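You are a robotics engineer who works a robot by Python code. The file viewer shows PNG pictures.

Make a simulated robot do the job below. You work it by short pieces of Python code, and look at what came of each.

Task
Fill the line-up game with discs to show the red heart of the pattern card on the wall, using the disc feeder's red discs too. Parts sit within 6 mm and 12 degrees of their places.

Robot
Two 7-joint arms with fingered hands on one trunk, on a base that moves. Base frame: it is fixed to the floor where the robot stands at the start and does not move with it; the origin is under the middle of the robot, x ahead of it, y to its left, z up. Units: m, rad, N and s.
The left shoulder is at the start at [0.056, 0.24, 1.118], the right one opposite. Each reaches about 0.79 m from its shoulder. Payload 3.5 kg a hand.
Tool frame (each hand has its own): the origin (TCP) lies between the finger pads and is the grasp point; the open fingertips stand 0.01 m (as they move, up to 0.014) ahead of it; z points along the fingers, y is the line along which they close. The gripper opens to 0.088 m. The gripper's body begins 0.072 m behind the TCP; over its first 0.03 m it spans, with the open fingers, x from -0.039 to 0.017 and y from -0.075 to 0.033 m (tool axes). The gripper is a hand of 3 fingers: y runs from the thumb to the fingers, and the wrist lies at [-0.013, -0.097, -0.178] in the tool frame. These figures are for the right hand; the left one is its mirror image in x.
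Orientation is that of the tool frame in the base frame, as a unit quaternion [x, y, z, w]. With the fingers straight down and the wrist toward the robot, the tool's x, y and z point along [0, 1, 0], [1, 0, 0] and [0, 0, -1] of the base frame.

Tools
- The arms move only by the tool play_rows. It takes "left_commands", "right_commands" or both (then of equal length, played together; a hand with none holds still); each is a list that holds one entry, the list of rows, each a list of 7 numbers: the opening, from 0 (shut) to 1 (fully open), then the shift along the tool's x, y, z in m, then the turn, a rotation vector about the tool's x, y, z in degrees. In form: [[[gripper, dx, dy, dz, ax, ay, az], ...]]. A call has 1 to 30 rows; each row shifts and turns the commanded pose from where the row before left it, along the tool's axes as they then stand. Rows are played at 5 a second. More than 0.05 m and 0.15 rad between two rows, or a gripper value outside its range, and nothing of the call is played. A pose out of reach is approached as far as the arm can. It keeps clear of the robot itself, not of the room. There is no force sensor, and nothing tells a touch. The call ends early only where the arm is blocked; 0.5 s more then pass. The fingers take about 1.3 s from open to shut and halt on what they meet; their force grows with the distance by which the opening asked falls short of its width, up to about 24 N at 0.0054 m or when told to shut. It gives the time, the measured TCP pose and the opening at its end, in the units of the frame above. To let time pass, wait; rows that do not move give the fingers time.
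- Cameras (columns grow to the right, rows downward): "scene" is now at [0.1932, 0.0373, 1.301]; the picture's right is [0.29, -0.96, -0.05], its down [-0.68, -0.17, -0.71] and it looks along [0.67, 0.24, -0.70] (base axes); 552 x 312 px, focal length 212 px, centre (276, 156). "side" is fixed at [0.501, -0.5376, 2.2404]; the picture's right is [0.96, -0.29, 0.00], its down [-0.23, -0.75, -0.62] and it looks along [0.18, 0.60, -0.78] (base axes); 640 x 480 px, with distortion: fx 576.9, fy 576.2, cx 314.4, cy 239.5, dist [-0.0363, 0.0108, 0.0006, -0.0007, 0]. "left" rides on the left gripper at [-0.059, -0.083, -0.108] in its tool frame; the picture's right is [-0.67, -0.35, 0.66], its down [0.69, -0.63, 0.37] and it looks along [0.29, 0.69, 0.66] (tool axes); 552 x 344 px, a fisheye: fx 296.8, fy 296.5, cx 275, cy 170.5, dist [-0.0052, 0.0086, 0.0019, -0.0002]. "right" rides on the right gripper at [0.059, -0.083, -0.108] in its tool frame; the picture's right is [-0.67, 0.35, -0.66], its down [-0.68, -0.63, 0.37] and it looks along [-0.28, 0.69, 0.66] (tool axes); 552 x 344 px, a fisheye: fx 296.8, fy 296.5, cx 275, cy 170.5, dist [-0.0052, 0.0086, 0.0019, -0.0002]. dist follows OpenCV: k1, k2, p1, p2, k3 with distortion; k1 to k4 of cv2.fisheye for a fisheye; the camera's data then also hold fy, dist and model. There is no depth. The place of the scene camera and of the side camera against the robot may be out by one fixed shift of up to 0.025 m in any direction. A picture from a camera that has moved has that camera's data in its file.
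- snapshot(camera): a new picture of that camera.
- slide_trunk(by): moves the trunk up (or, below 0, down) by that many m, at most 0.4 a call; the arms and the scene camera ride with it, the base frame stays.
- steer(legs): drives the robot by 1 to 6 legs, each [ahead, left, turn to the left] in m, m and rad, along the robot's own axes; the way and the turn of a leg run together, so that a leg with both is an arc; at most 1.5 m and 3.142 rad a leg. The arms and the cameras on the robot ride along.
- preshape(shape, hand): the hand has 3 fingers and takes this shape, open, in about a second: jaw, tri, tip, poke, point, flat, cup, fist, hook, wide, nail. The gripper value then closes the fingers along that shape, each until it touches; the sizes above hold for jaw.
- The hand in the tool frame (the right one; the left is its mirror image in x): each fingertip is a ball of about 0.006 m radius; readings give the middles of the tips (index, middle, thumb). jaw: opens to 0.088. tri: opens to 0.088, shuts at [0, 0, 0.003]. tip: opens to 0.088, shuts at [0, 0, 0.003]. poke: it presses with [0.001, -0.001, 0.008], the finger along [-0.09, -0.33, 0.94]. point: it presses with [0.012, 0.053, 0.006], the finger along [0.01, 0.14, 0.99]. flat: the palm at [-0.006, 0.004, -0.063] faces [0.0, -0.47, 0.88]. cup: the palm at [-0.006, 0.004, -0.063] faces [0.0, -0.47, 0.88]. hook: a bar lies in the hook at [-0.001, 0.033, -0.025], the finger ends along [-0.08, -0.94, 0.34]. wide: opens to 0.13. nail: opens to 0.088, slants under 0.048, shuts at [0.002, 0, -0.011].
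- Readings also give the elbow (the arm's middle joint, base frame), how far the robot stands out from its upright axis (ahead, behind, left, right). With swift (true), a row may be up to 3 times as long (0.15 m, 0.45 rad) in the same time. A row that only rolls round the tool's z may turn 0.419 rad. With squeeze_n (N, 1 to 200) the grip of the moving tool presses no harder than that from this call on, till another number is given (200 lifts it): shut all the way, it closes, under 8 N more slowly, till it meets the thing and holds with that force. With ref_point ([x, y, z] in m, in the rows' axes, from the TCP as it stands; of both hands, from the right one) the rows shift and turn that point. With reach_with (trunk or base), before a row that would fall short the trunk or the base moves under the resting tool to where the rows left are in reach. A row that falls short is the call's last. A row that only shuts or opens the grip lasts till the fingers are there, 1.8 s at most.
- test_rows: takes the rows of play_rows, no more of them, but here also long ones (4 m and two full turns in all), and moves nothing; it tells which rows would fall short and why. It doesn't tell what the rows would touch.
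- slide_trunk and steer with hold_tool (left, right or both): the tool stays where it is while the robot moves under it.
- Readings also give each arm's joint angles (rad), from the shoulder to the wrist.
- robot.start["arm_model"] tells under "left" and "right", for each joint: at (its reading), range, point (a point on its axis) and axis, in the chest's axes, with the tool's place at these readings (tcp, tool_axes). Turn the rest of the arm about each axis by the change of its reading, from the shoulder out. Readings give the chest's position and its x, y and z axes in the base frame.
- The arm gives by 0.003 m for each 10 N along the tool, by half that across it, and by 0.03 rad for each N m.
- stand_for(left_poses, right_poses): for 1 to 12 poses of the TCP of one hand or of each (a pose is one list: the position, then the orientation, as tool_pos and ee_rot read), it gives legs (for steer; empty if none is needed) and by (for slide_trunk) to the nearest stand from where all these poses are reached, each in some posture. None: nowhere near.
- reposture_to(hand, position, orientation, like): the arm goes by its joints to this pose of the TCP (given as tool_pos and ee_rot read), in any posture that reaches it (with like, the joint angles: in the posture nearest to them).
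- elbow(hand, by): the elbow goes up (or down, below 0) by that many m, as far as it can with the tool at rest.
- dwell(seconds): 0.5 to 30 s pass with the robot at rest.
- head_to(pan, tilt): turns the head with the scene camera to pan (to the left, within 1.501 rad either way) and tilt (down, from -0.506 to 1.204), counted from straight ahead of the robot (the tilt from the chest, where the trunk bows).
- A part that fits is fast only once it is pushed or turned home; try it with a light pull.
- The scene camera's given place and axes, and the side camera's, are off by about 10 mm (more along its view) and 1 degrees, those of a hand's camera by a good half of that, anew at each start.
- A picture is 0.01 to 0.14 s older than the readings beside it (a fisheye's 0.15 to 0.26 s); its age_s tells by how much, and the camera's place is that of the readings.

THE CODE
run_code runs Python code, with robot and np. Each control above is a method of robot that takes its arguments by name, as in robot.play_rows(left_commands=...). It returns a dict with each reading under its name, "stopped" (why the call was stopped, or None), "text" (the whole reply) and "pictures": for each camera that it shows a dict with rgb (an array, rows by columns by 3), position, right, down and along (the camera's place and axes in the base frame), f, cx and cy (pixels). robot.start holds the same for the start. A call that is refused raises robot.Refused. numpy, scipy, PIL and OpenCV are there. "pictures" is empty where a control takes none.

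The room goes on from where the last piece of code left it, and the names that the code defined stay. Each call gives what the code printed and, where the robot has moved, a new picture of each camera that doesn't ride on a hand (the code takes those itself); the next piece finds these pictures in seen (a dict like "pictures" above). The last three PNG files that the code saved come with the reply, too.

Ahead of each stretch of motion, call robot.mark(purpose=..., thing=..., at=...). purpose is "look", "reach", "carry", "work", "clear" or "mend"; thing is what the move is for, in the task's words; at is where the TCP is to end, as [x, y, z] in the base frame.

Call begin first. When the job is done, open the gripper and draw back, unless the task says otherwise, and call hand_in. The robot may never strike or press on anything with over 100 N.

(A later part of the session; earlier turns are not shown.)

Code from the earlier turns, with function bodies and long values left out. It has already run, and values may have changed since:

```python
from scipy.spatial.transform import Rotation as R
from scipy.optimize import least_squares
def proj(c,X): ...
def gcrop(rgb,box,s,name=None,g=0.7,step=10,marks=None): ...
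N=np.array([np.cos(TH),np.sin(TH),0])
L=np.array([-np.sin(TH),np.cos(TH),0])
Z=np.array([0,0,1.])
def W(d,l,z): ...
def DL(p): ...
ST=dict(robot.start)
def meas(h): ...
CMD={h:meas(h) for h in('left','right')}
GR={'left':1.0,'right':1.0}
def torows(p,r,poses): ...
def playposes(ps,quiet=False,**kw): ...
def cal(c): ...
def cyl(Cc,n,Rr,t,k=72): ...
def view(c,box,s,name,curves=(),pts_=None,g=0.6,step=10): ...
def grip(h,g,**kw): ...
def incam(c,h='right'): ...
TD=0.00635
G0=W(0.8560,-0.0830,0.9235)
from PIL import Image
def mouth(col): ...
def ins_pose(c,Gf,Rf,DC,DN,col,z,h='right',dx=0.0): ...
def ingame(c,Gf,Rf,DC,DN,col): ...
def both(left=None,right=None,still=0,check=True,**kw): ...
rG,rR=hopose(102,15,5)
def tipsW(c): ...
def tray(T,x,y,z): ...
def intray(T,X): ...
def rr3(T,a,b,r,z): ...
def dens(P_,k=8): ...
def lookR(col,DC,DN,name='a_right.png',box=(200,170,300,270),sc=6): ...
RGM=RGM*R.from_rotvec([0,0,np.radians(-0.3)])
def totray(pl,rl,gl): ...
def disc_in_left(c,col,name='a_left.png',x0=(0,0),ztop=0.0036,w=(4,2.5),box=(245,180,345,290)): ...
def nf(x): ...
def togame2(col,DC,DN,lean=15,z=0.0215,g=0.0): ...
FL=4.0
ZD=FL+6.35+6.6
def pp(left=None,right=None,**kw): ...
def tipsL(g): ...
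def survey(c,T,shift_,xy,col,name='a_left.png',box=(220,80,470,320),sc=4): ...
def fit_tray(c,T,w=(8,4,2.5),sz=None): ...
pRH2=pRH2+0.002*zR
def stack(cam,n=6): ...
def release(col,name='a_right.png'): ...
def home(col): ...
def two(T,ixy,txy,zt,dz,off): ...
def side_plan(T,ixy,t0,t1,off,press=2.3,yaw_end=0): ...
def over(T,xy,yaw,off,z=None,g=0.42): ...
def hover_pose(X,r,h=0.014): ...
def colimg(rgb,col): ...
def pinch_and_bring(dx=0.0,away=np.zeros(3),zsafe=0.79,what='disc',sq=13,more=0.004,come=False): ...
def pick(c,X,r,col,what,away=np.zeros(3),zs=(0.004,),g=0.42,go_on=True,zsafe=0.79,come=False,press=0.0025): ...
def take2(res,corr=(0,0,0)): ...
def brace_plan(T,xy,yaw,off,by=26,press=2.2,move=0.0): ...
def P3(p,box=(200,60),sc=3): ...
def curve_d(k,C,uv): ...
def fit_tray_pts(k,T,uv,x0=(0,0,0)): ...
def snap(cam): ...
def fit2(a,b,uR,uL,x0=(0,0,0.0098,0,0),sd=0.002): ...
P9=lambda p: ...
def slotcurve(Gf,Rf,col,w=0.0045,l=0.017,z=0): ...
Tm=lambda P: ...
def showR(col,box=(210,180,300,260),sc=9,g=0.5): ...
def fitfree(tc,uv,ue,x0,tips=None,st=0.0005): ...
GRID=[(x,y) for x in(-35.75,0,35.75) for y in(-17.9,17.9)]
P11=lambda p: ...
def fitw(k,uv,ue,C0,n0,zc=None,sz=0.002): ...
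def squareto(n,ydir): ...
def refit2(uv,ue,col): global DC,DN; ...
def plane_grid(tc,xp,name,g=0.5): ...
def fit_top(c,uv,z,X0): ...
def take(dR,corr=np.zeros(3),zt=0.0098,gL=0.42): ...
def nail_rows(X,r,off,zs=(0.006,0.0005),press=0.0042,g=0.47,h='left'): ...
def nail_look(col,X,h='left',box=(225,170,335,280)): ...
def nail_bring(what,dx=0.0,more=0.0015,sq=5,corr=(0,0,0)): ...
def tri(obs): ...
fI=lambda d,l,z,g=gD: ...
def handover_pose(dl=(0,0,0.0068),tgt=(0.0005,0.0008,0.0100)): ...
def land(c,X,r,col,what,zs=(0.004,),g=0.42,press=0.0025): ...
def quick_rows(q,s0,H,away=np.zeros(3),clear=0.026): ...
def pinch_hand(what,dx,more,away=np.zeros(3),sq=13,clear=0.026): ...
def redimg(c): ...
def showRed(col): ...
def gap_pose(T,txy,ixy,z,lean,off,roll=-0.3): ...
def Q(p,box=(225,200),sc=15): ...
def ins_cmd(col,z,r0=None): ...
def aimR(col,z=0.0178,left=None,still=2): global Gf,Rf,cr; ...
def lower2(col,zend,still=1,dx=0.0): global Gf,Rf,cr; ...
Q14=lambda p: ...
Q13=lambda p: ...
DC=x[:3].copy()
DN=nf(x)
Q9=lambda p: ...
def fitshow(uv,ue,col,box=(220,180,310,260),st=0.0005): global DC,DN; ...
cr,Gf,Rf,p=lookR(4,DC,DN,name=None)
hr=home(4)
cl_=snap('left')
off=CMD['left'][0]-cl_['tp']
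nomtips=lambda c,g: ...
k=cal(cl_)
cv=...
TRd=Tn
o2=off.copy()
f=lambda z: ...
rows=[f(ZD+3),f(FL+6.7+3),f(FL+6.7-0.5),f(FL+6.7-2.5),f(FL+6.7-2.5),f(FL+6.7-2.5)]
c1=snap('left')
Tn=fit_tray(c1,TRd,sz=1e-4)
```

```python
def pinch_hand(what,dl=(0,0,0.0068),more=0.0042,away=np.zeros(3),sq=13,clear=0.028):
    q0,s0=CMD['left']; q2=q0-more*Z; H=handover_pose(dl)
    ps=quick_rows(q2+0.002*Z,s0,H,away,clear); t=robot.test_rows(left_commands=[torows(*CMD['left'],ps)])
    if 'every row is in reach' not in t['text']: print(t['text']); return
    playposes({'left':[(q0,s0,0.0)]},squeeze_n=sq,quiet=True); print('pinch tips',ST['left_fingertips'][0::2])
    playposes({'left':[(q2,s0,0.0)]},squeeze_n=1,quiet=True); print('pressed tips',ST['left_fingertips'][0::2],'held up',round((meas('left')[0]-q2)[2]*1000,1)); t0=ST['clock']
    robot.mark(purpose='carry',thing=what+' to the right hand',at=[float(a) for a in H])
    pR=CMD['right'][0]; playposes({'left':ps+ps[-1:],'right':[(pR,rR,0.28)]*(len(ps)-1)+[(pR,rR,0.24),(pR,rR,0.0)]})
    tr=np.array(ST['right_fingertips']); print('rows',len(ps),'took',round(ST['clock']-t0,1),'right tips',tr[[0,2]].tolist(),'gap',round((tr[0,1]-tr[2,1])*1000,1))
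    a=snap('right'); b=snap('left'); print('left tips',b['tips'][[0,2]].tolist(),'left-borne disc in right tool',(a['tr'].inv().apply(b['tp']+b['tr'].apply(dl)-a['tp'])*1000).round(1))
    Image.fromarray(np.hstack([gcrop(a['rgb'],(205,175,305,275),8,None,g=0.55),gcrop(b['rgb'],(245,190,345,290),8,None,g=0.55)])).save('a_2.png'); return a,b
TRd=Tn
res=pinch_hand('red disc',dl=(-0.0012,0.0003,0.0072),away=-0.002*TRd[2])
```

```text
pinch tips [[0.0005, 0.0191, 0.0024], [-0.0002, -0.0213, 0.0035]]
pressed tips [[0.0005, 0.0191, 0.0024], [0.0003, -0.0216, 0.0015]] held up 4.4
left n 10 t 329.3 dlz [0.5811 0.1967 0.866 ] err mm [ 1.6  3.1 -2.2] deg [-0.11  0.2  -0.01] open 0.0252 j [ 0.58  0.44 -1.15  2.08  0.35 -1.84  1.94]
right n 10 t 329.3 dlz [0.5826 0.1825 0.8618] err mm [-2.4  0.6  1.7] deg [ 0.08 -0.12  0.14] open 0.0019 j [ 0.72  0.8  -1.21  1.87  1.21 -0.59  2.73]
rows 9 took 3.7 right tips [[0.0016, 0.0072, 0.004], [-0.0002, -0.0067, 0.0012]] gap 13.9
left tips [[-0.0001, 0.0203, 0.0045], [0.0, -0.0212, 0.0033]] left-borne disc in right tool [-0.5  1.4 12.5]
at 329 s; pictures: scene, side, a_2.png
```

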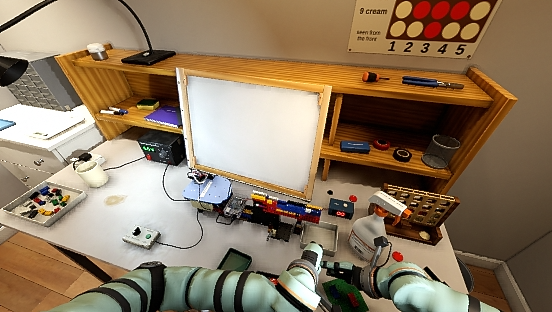

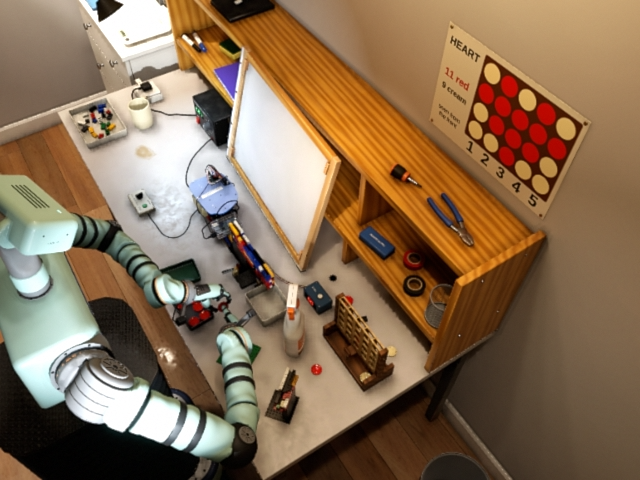

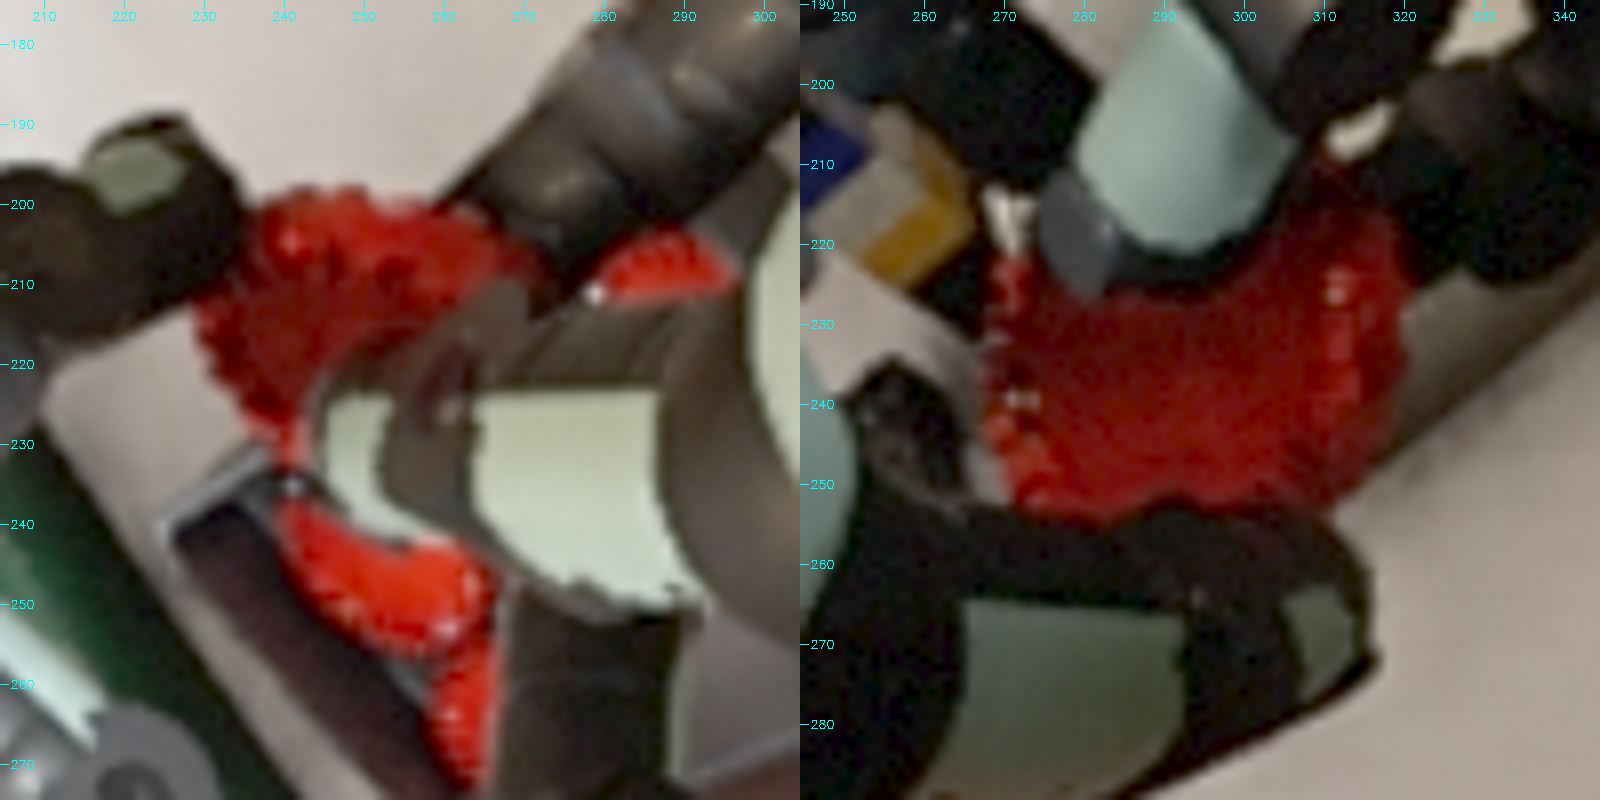

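```python
def leave_and_go(col,st,what='red disc',DCg=None,z=0.0215):
    global cr,Gf,Rf,DC,DN,cl_
    grip('left',0.46,quiet=True,squeeze_n=10)
    DC=np.array([0.0005,0.0,0.0105]) if DCg is None else np.array(DCg); DN=nf([0,0,0,0.03,0.07])
    robot.mark(purpose='carry',thing='%s to column %d'%(what,col),at=[float(a) for a in mouth(col)+0.03*Z])
    both(left=totray(*st) if st else None,right=togame2(col,DC,DN,z=z),still=2,squeeze_n=6)
    cr,Gf,Rf,p=lookR(col,DC,DN,name=None); showR(col,g=0.45); print(cr['tips'][[0,2]].tolist()); cl_=snap('left')
offL2=W(-0.0018,-0.0023,0.0025)
st=gap_pose(TRd,(17.3,-5.0),(-18.2,-31.3),ZD+10,5,offL2)
leave_and_go(3,st)
Tn,Xs=survey(cl_,TRd,(0,0),[(-37,-19),(-36,17.6),(0,-18),(35,-17.5),(34.3,19.5)],'red',box=(190,110,440,344))
```

```text
left n 18 t 334.3 dlz [0.5373 0.2994 0.7702] err mm [ 1.2  3.7 -2.8] deg [-0.11  0.22 -0.04] open 0.0316 j [ 0.77  0.93 -1.49  2.02  0.42 -0.84  1.09]
right n 18 t 334.3 dlz [ 0.853  -0.0864  0.955 ] err mm [-2.2 -0.2  0. ] deg [-0.    0.11 -0.13] open 0.0007 j [ 1.18  0.96 -1.18  1.19  1.45 -0.77  0.91]
game fit: off mm [-1.2 -0.2 -1.5] rot deg [ 0.03 -0.01 -0.07] n 274 rms 0.31
disc vs mouth mm [-1.1  0.  23. ] yaw,tilt deg [0.2 0. ]
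tips in game [[6.1, -1.0, 29.9], [-8.8, -1.2, 29.6]]
[[0.0015, 0.0076, 0.0041], [0.0008, -0.0072, 0.0033]]
tray moved [[-0.5, -0.9, 0.0]] 0.1 89
discs [[-36.2, -19.8], [-35.6, 16.5], [1.4, -18.4], [35.2, -17.1], [37.0, 17.8]] [53, 53, 44, 32, 41] index, thumb [[-16.6, -29.9, 25.6], [19.7, -2.6, 27.6]] tray at [0.5207 0.2975 0.7405] 109.0
at 334 s; pictures: scene, side, a_right.png, a_left.png
```

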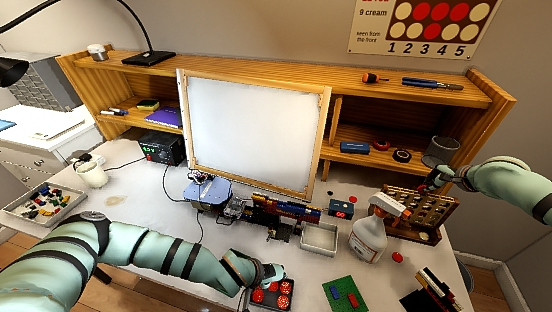

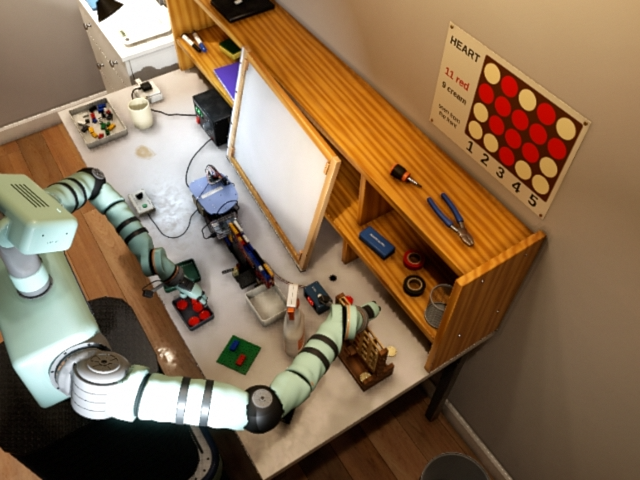

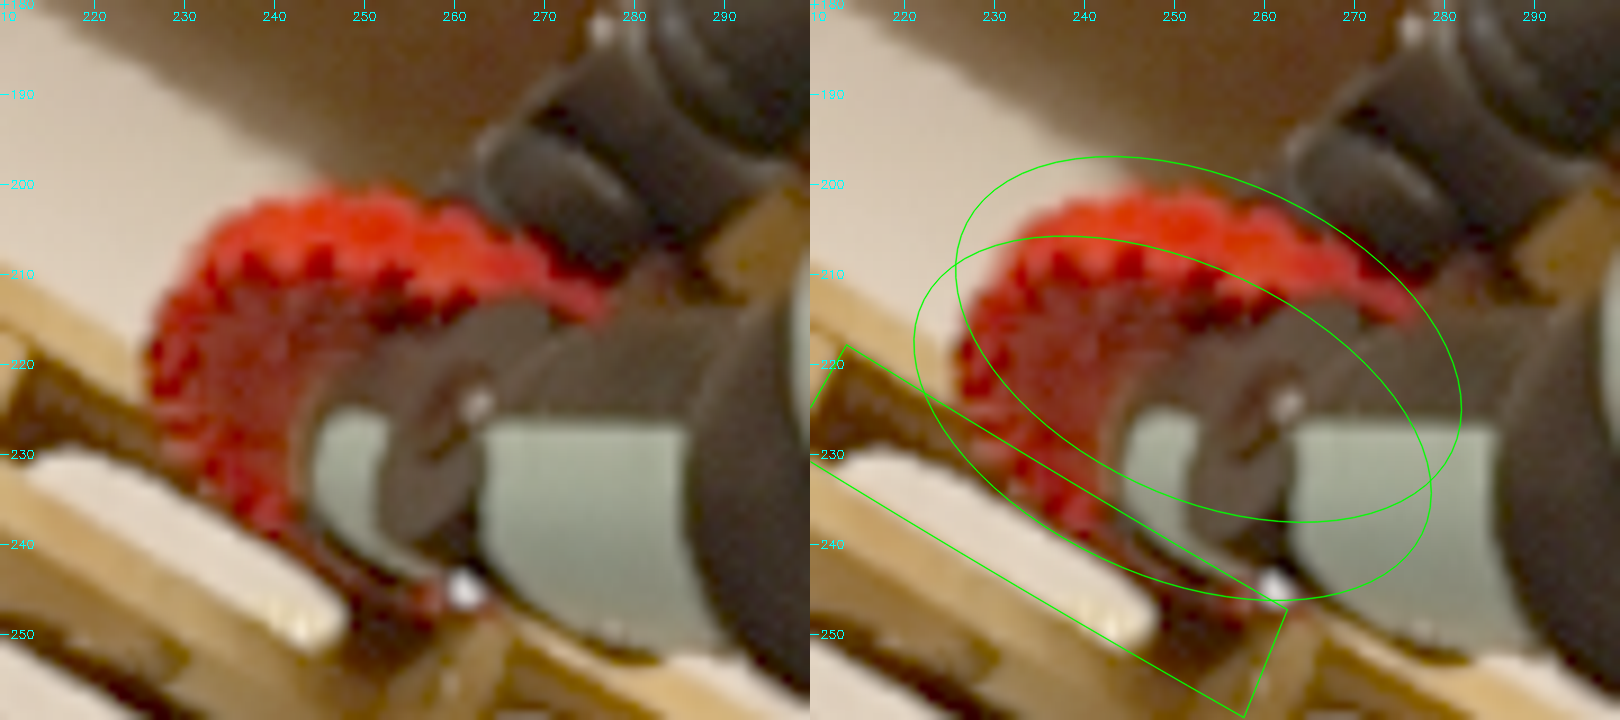

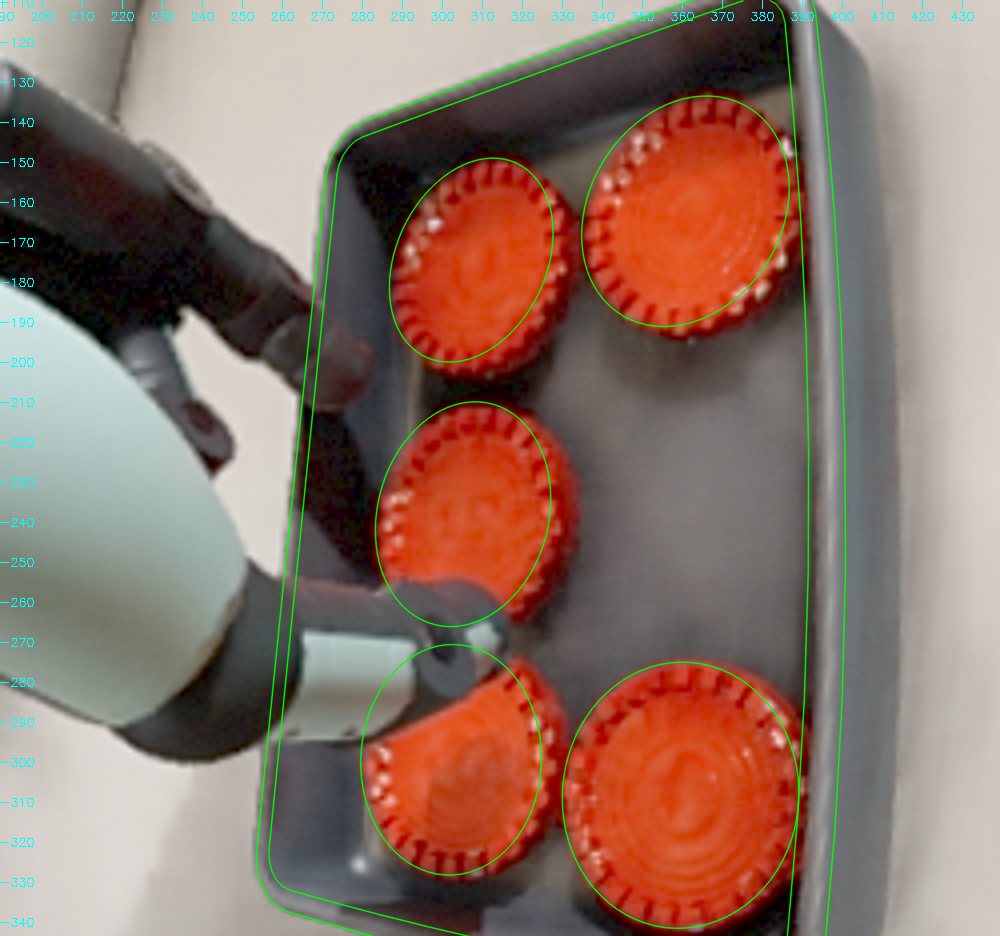

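```python
TRd=Tn; XR=Xs.copy(); cr['tips']=0.5*(cr['tips']+np.array([[0.0016,0.0072,0.004],[0,0,0],[-0.0002,-0.0067,0.0012]]))
fitshow(P9([(144,360),(154,310),(183,260),(223,218),(268,198),(325,188),(390,193),(460,208),(520,233),(152,410),(175,460),(220,510),(265,547),(420,608),(480,615)]),P9([(190,287),(225,265),(270,254),(320,253),(390,266),(455,294)]),3,box=(210,180,300,260),st=0.0003)
```

```text
[-4.6  5.  17.4] [-0.003  0.994  0.11 ] 3.2 [-0.1  0.6  0.5 -0.  -0.4 -0.4 -0.4  0.   0.4 -0.2 -0.  -0.1  0.1 -0.1  0.2  0.4  0.1  0.2  0.2  0.2  0.1]
disc vs mouth mm [ 4.2 -3.3 15.3] yaw,tilt deg [-1.  -2.7]
lowest points [array([ 6.6, -3.3, -0.5]), array([ 0.4, -3.2, -0.2])]
[-2.1  0.3 10.3] [0.035 0.997 0.063] 7.3 [-0.4  0.5  0.2 -0.3 -0.5 -0.4 -0.5 -0.2 -0.2 -0.4  0.   0.1  0.3 -0.2 -0.4  0.1  0.4  0.6  0.7  0.7  0.4  0.2]
disc vs mouth mm [-0.8 -2.6 22.5] yaw,tilt deg [0.4 0.5]
lowest points [array([ 2.4, -2.6,  6.9]), array([-3.8, -2.6,  6.8])]
tips in game [[5.9, -0.9, 29.9], [-8.6, -2.0, 30.4]]
at 334 s; pictures: a_right.png
```

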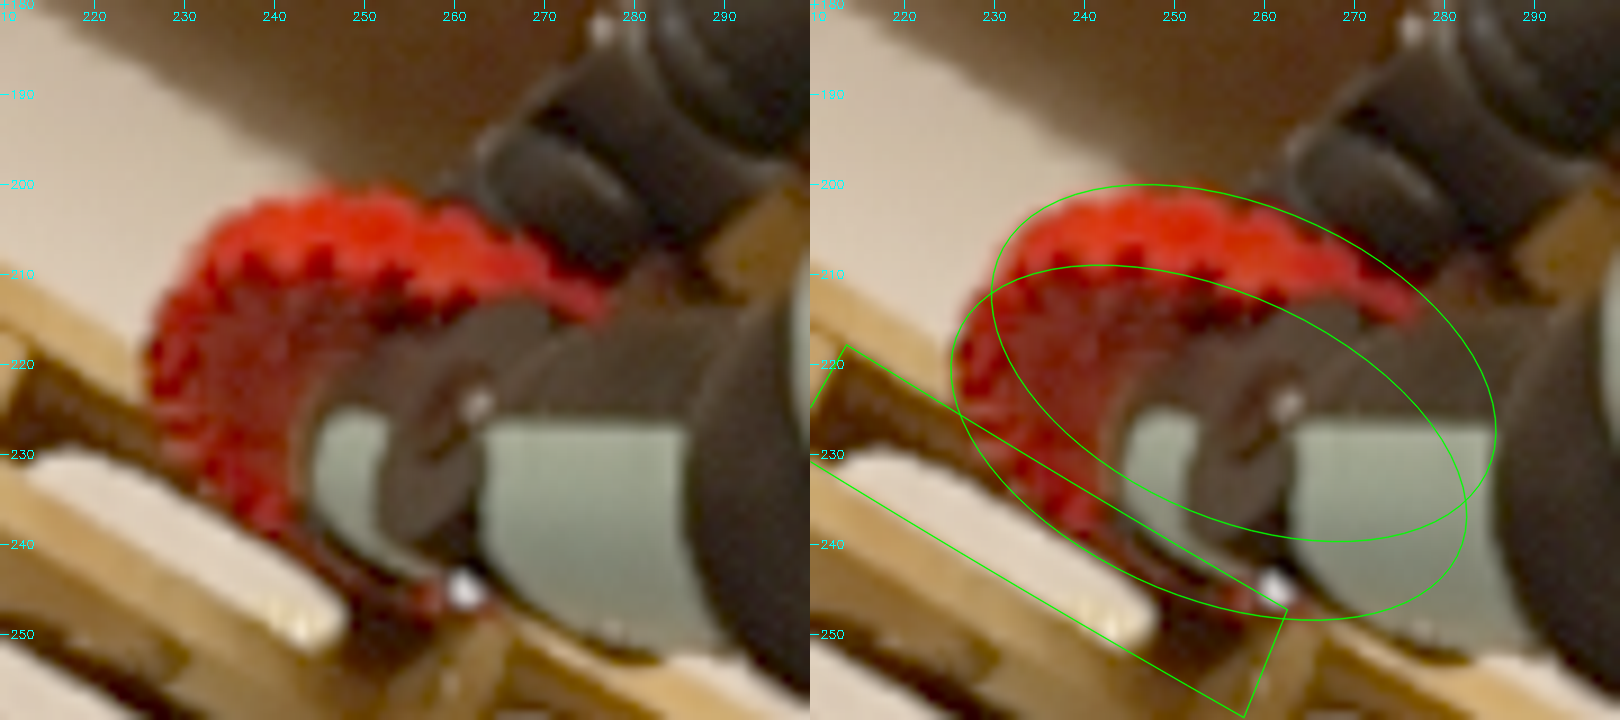

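```python
XA=-0.00025
def aimR(col,z=0.0176,left=None,still=2,box=(210,180,300,260)):
    """moves by what the picture shows, allowing for the arm's play of about 0.6 mm either way"""
    global cr,Gf,Rf
    p1,r1=ins_pose(cr,Gf,Rf,DC,DN,col,z,dx=XA); e=RGM.inv().apply(cr['tp']-(Gf-G0)-CMD['right'][0]); d=RGM.inv().apply(p1-CMD['right'][0])
    en=np.array([-0.0006 if d[0]>0.0003 else 0.0005 if d[0]<-0.0003 else np.clip(e[0],-0.0006,0.0005),0.0004,0.0005]); p1=p1+RGM.apply(e-en); print('error now',(e*1000).round(1),'move',(d*1000).round(1))
    pp(left=left,right=[(p1,r1,0.0)]*(1+still))
    cr,Gf,Rf,p=lookR(col,DC,DN,name=None); showR(col,box=box); return p
off=CMD['left'][0]-cl_['tp']; o2=0.5*(off+offL2)
st=gap_pose(TRd,(19.3,-5.2),(-17.1,-31.5),ZD+9,5,o2); print(st[2])
p=aimR(3,left=[st])
```

```text
0.3726528729512774
error now [-1.1  0.   1.5] move [ 0.7  2.6 -4.8]
left n 3 t 335.0 dlz [0.5388 0.2994 0.7696] err mm [ 1.3  3.3 -2.6] deg [-0.03  0.12  0.02] open 0.0326 j [ 0.78  0.93 -1.5   2.01  0.42 -0.83  1.08]
right n 3 t 335.0 dlz [ 0.8553 -0.0845  0.951 ] err mm [-0.2 -0.5 -0.1] deg [ 0.04  0.02 -0.08] open 0.0007 j [ 1.18  0.95 -1.18  1.18  1.45 -0.78  0.93]
game fit: off mm [ 0.   0.5 -1. ] rot deg [-0.03 -0.    0.07] n 267 rms 0.32
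disc vs mouth mm [ 0.1 -1.4 18. ] yaw,tilt deg [-0.2 -0.1]
tips in game [[7.1, 0.1, 25.3], [-7.7, 0.0, 25.1]]
at 335 s; pictures: scene, side, a_right.png
```

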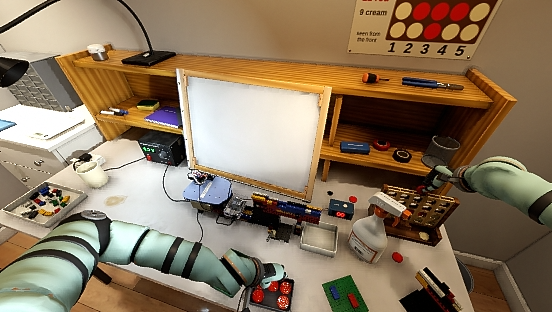

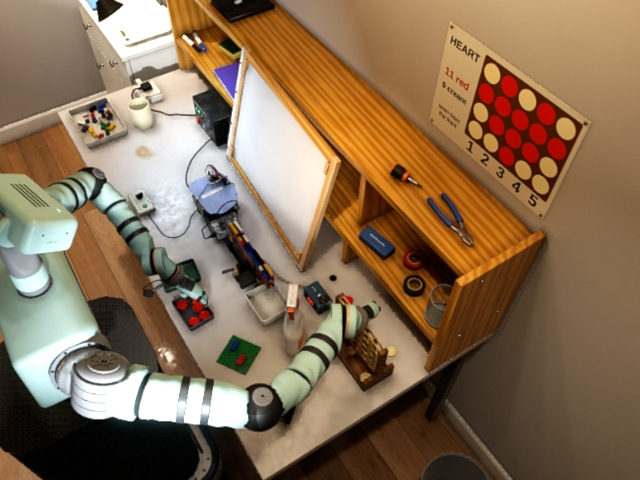

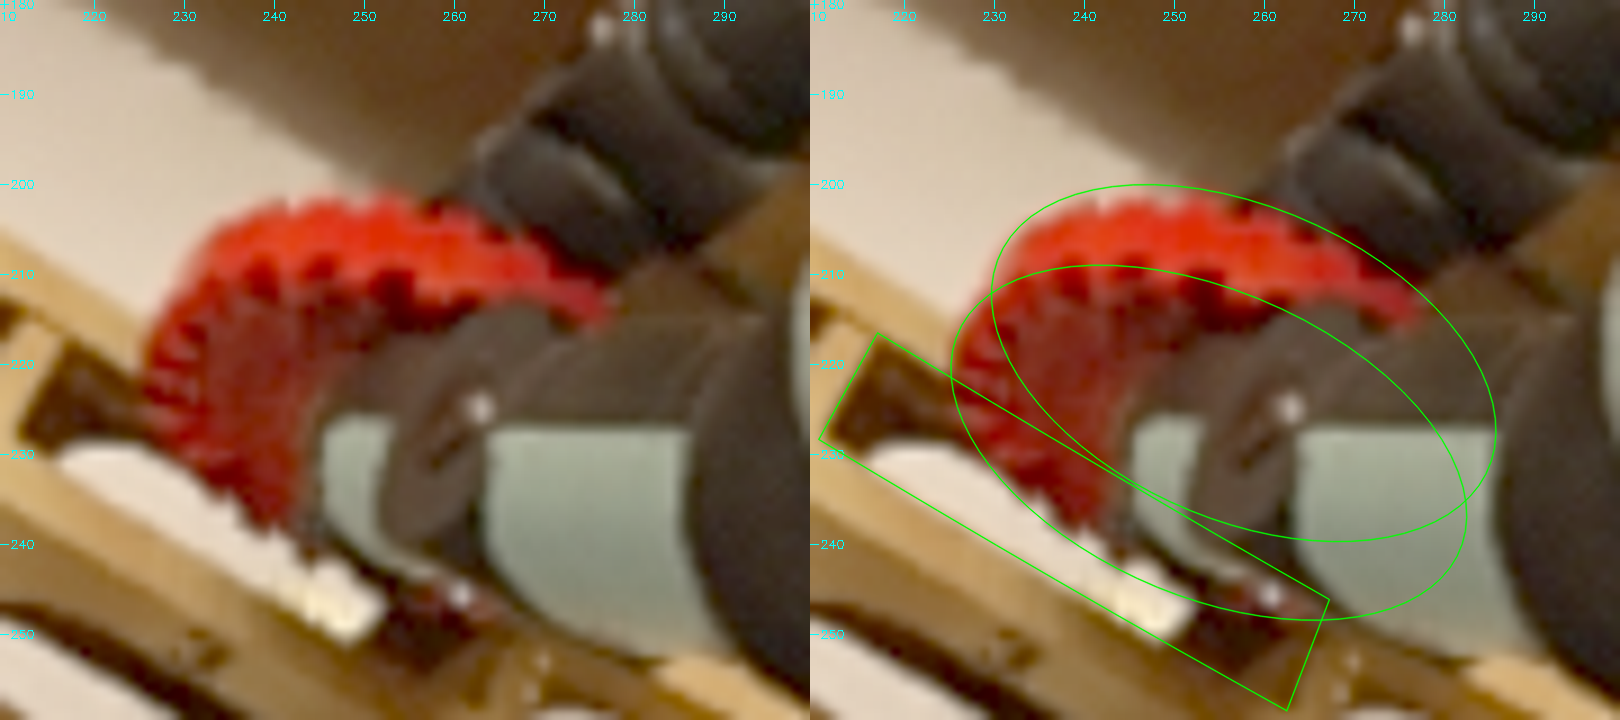

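```python
def lower2(col,zend=0.0065,still=1,dx=0.0,box=(210,180,300,260)):
    global cr,Gf,Rf
    p,n=ingame(cr,Gf,Rf,DC,DN,col); p0,r0=CMD['right']; q=p0+dx*N-0.6*p[1]*L; d=p[2]-zend
    robot.mark(purpose='carry',thing='disc into column %d'%col,at=[float(a) for a in q-d*Z])
    pp(right=[(q-a*d*Z,r0,0.0) for a in(0.2,0.55,1)+(1,)*still])
    cr,Gf,Rf,p=lookR(col,DC,DN,name=None); showR(col,box=box); print(cr['tips'][[0,2]].tolist()); return p
p=lower2(3,dx=-0.0005)
```

```text
disc vs mouth mm [ 0.1 -1.4 18. ] yaw,tilt deg [-0.2 -0.1]
right n 4 t 336.2 dlz [ 0.8542 -0.0822  0.9397] err mm [-0.7  0.9  0. ] deg [ 0.04  0.02 -0.08] open 0.0007 j [ 1.16  0.93 -1.18  1.16  1.42 -0.76  0.93]
game fit: off mm [-0.2  0.4  0.2] rot deg [-0.03 -0.    0.05] n 234 rms 0.3
disc vs mouth mm [-0.7  0.9  5.5] yaw,tilt deg [-0.2 -0.1]
tips in game [[6.3, 2.5, 12.8], [-8.5, 2.4, 12.7]]
[[0.0015, 0.0076, 0.0041], [0.0008, -0.0072, 0.0033]]
at 336 s; pictures: scene, side, a_right.png
```

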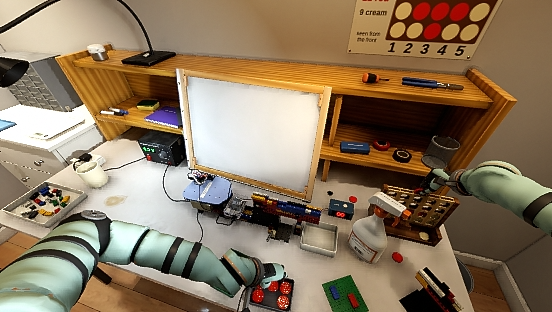

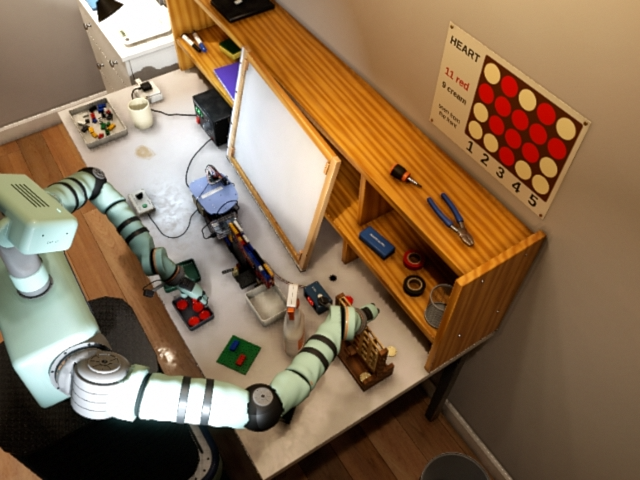

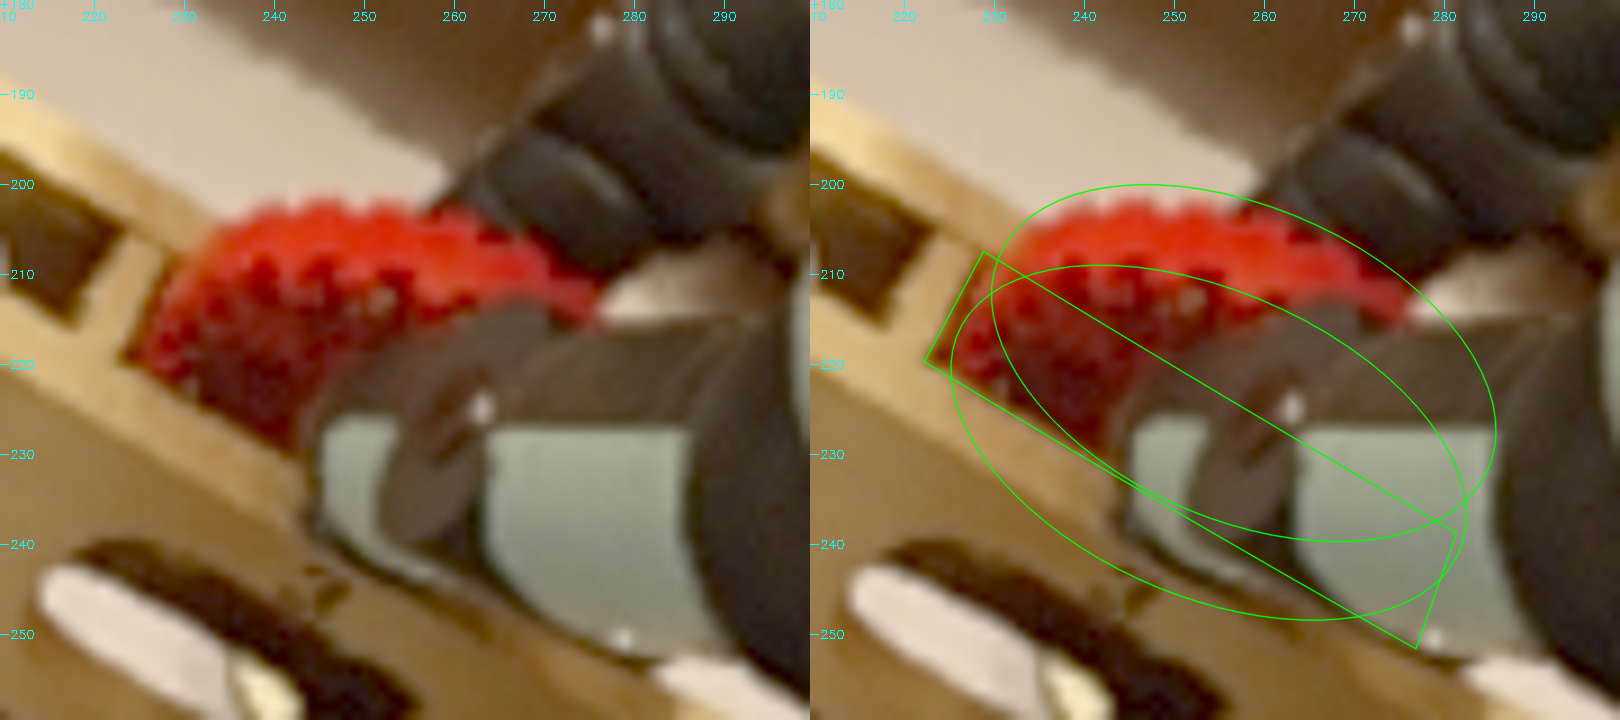

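```python
c=release(3)
cl_=snap('left'); off=CMD['left'][0]-cl_['tp']
Tn,Xs=survey(cl_,TRd,(0,0),[(-36.2,-19.8),(-35.6,16.5),(1.4,-18.4),(35.2,-17.1),(37,17.8)],'red',name=None); print(intray(Tn,nomtips(cl_,GR['left'])))
TRd=Tn; xy=intray(Tn,Xs)[:,:2]; cxy=0.5*(xy[2]+[1.4,-18.4]); ixy=np.array([(xy[0][0]+xy[2][0])/2+0.2,-31.5]); u=(cxy-ixy)/np.linalg.norm(cxy-ixy); txy=cxy+22.8*u; print(ixy,txy,np.linalg.norm(ixy-cxy),np.linalg.norm(ixy-xy[0]),np.linalg.norm(txy-xy[3]))
o2=off.copy(); o2[2]=0.0022
f=lambda z:gap_pose(TRd,txy,ixy,z,5,o2)
rows=[f(ZD+3),f(FL+6.7+3),f(FL+6.7-0.5),f(FL+6.7-2.5),f(FL+6.7-2.5),f(FL+6.7-2.5)]
```

```text
game fit: off mm [-0.3  0.1 -0.2] rot deg [-0.03  0.    0.06] n 233 rms 0.3
tray moved [[0.2, -0.1, 0.0]] -0.0 90
discs [[-36.3, -19.9], [-35.6, 16.6], [1.5, -18.3], [35.0, -17.1], [37.0, 17.4]] [55, 55, 44, 31, 41] index, thumb [[-17.1, -31.0, 24.9], [19.4, -4.1, 27.1]] tray at [0.5208 0.2978 0.7405] 109.0
[[-17.9 -31.3  25.6]
 [ 19.2  -4.8  26. ]]
[-17.2 -31.5] [20.0838 -5.2114] 22.819837860948965 22.34658810646493 19.074366718404768
at 338 s; pictures: scene, side, a_right.png
```

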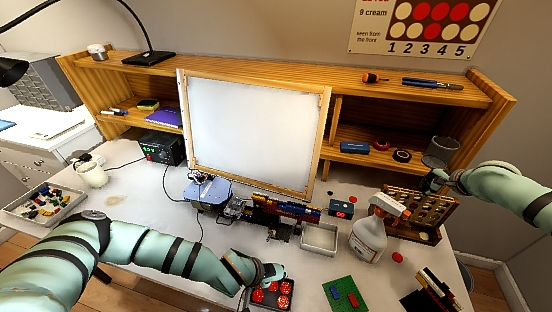

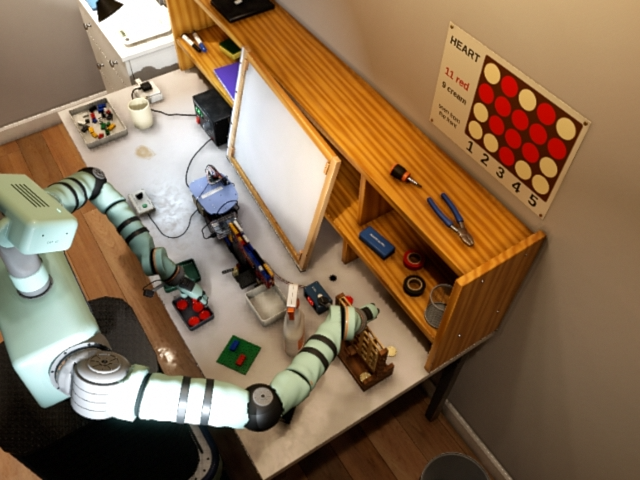

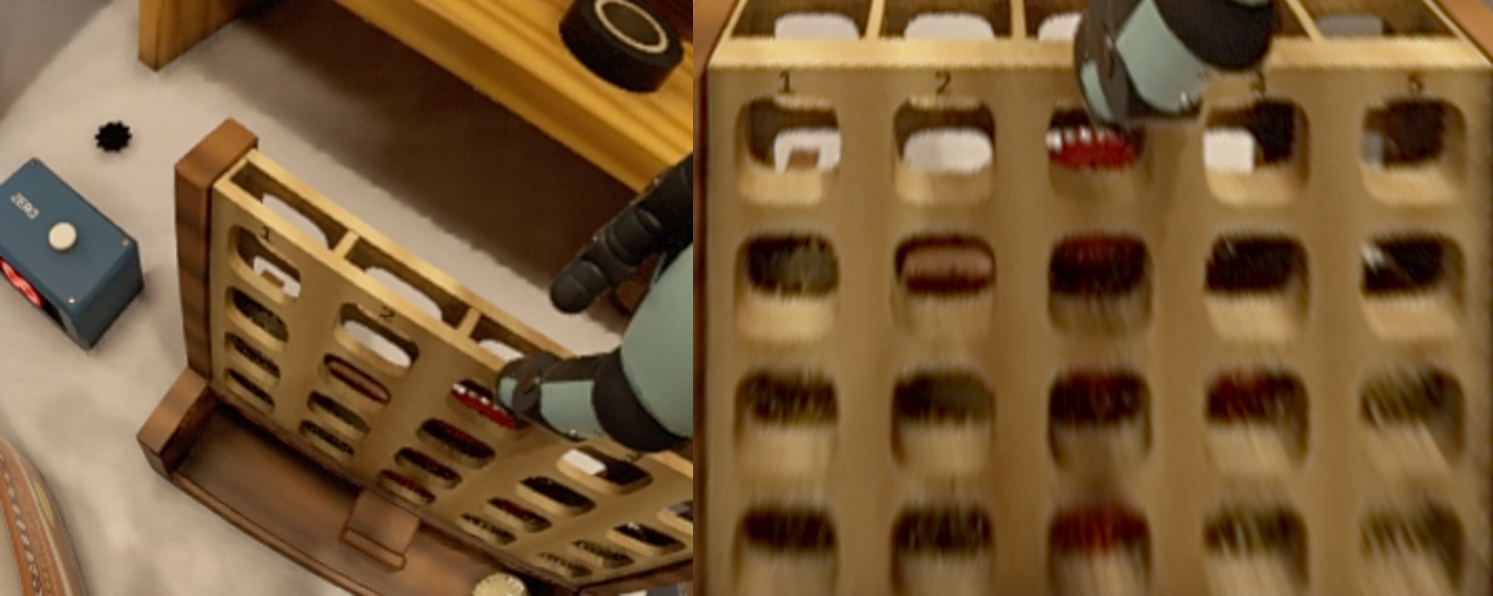

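```python
txy,ixy=(17.9,-3.0),(-15.9,-31.8)
f=lambda z:gap_pose(TRd,txy,ixy,z,5,o2)
rows=[f(ZD+8),f(ZD+3),f(FL+6.7+3),f(FL+6.7-0.5),f(FL+6.7-2.5),f(FL+6.7-2.5),f(FL+6.7-2.5)]
hr=home(3)
robot.mark(purpose='reach',thing='red disc in the tray',at=[float(a) for a in rows[-1][0]])
pp(left=rows[:1]*(len(hr)+1-len(rows))+rows,right=hr,squeeze_n=10)
c1=snap('left'); x=disc_in_left(c1,'red'); print('blocked',((c1['tp']-CMD['left'][0])[2]+0.0022)*1000)
Tn=fit_tray(c1,TRd,sz=1e-4); print(intray(Tn,tipsW(c1)[[0,2]]))
```

```text
left n 18 t 342.7 dlz [0.5388 0.2994 0.7547] err mm [1.9 3.4 0.7] deg [-0.02 -0.04 -0.16] open 0.0326 j [ 0.71  0.89 -1.46  1.98  0.38 -0.89  1.15]
right n 18 t 342.7 dlz [0.5844 0.1839 0.8605] err mm [-0.7  2.   0.4] deg [0.38 0.01 0.03] open 0.0232 j [ 0.73  0.8  -1.23  1.86  1.21 -0.56  2.72]
disc in left tool [2.3 1.2] 14 tips [[-0.2, 22.1, 3.3], [-0.2, -23.6, 1.9]]
blocked 2.909905690623236
tray moved [[0.8, -3.1, 0.0]] 0.8 50
[[-17.4 -29.1  11. ]
 [ 17.6   0.3  12.2]]
at 343 s; pictures: scene, side, a_left.png
```

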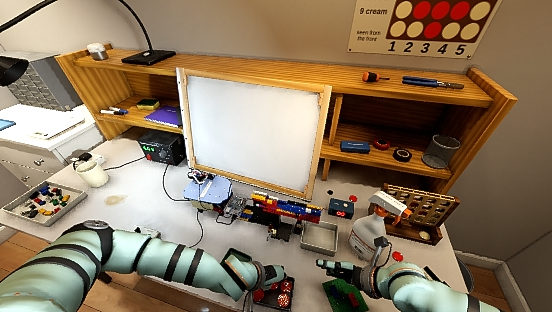

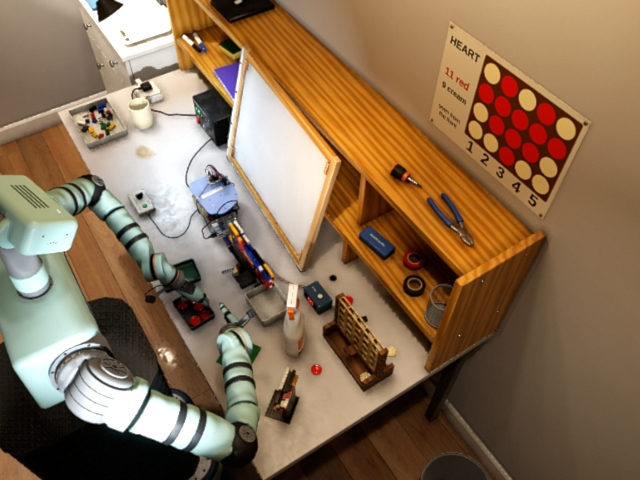

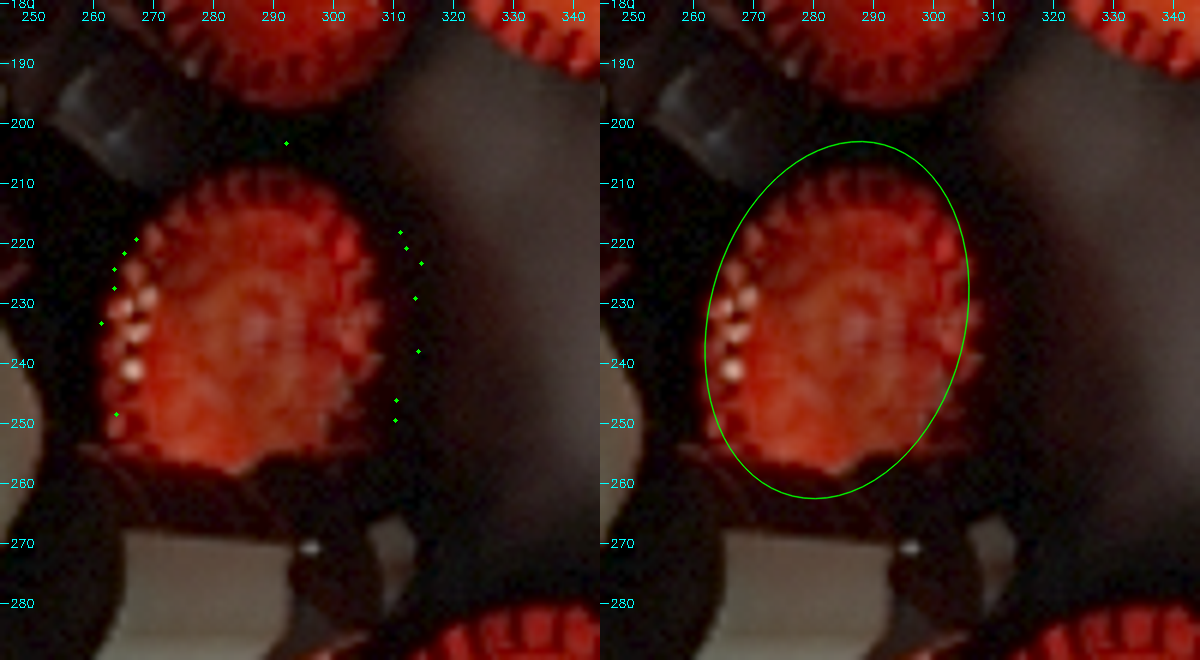

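```python
def top_in_left(c,pts,box=(245,180),sc=6,ztop=0.0036,Rr=0.0152):
    tc=incam(c,'left'); uv=np.array(pts,float)/sc+np.array(box)-0.5; n=c['tr'].inv().apply(-Z); m=np.array([0,0,0.0033])
    def cur(x): C=m+np.cross(n,[0,1,0])*-x[0]+np.array([0,1,0])*x[1]+n*(ztop-0.0033+0.0003); return cyl(C,n,Rr,0.0)[0]
    def f(x):
        P_=proj(tc,cur(x)); P_=np.concatenate([np.linspace(P_[i],P_[i+1],8) for i in range(len(P_)-1)]); return np.array([np.linalg.norm(P_-u,axis=1).min() for u in uv])
    so=least_squares(f,[0.001,0.0],x_scale=0.001); print('disc from the pinch line, mm',(so.x*1000).round(1),so.fun.round(1),np.cross(n,[0,1,0]).round(2))
    view(tc,(245,180,345,290),6,'a_left.png',curves=[cur(so.x)],g=0.5); return so.x
x=top_in_left(c1,[(270,165),(200,183),(148,225),(113,290),(100,350),(104,420),(340,195),(372,260),(381,320),(376,365)])
```

```text
disc from the pinch line, mm [ 2.6 -0.1] [0.4 0.1 1.2 1.8 2.1 2.4 0.9 1.2 1.8 2.1] [-1.    0.   -0.09]
at 343 s; pictures: a_left.png
```

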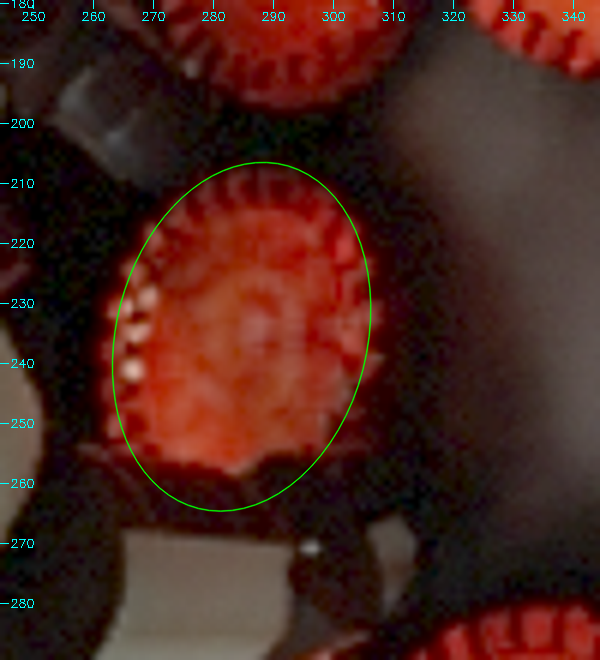

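```python
TRd=Tn
def swing(which,dx,lift=0.0028):
    """moves one fingertip sideways by dx about the other one (0: index stays, 1: thumb stays)"""
    p0,r0=CMD['left']; g=GR['left']; t=tipsL(g); piv=p0+r0.apply(t[which]); arm=r0.apply(t[1-which]-t[which]); want=arm+r0.apply([dx,0,0]); ang=np.arctan2(np.cross(arm,want)[2],arm[:2]@want[:2])
    r1=R.from_rotvec([0,0,ang])*r0; p1=piv-r1.apply(t[which])
    pp(left=[(p0+lift*Z,r0,g),(p1+lift*Z,r1,g),(p1,r1,g),(p1,r1,g),(p1,r1,g)])
swing(0,0.0045)
c1=snap('left'); x=disc_in_left(c1,'red')
```

```text
left n 5 t 343.9 dlz [0.5403 0.3003 0.7543] err mm [1.8 2.9 0.3] deg [-0.03 -0.03  0.02] open 0.0321 j [ 0.78  0.92 -1.53  1.96  0.39 -0.77  1.07]
disc in left tool [1.6 0.9] 26 tips [[-0.2, 22.1, 3.3], [-0.2, -23.6, 1.9]]
at 344 s; pictures: scene, side, a_left.png
```

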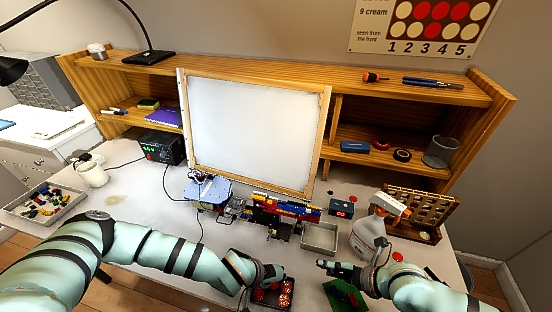

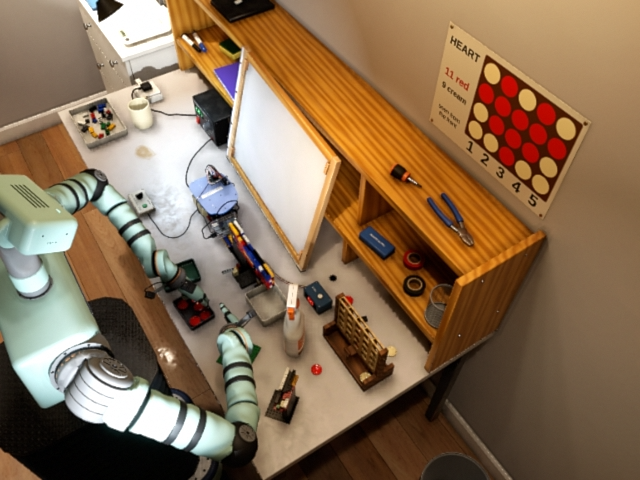

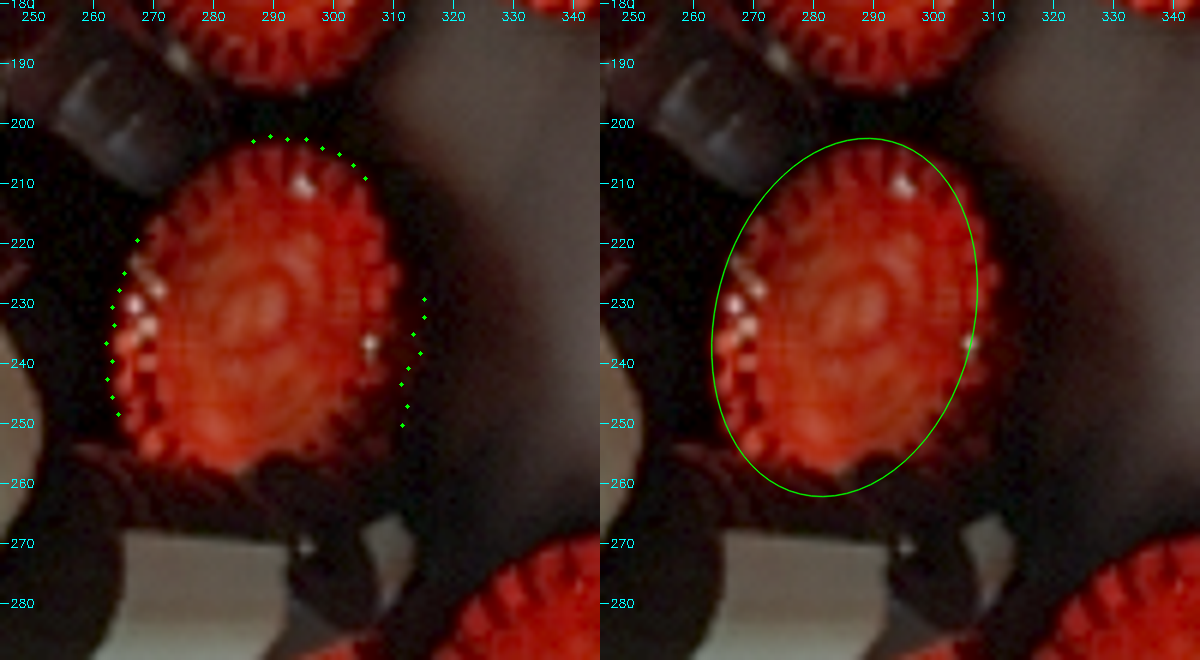

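```python
res=pinch_hand('red disc',dl=(0.0006,0.0,0.0072),away=0.0025*TRd[2],sq=11)
```

```text
pinch tips [[0.0011, 0.0202, 0.0038], [0.0003, -0.0204, 0.0013]]
pressed tips [[0.0004, 0.0193, 0.0029], [0.0011, -0.022, 0.0021]] held up 4.1
left n 10 t 349.1 dlz [0.5816 0.193  0.8653] err mm [ 0.4  1.2 -2.3] deg [-0.11  0.05 -0.12] open 0.0059 j [ 0.55  0.42 -1.12  2.06  0.32 -1.83  1.9 ]
right n 10 t 349.1 dlz [0.5845 0.1834 0.8606] err mm [-0.5  1.5  0.5] deg [ 0.46 -0.07 -0.07] open 0.0001 j [ 0.73  0.8  -1.22  1.86  1.2  -0.56  2.72]
rows 9 took 3.7 right tips [[0.001, 0.0022, 0.0026], [0.0, -0.0059, 0.0028]] gap 8.1
left tips [[-0.0008, 0.0088, 0.0026], [0.0006, -0.0076, 0.002]] left-borne disc in right tool [-1.9  1.1  9.6]
at 349 s; pictures: scene, side, a_2.png
```

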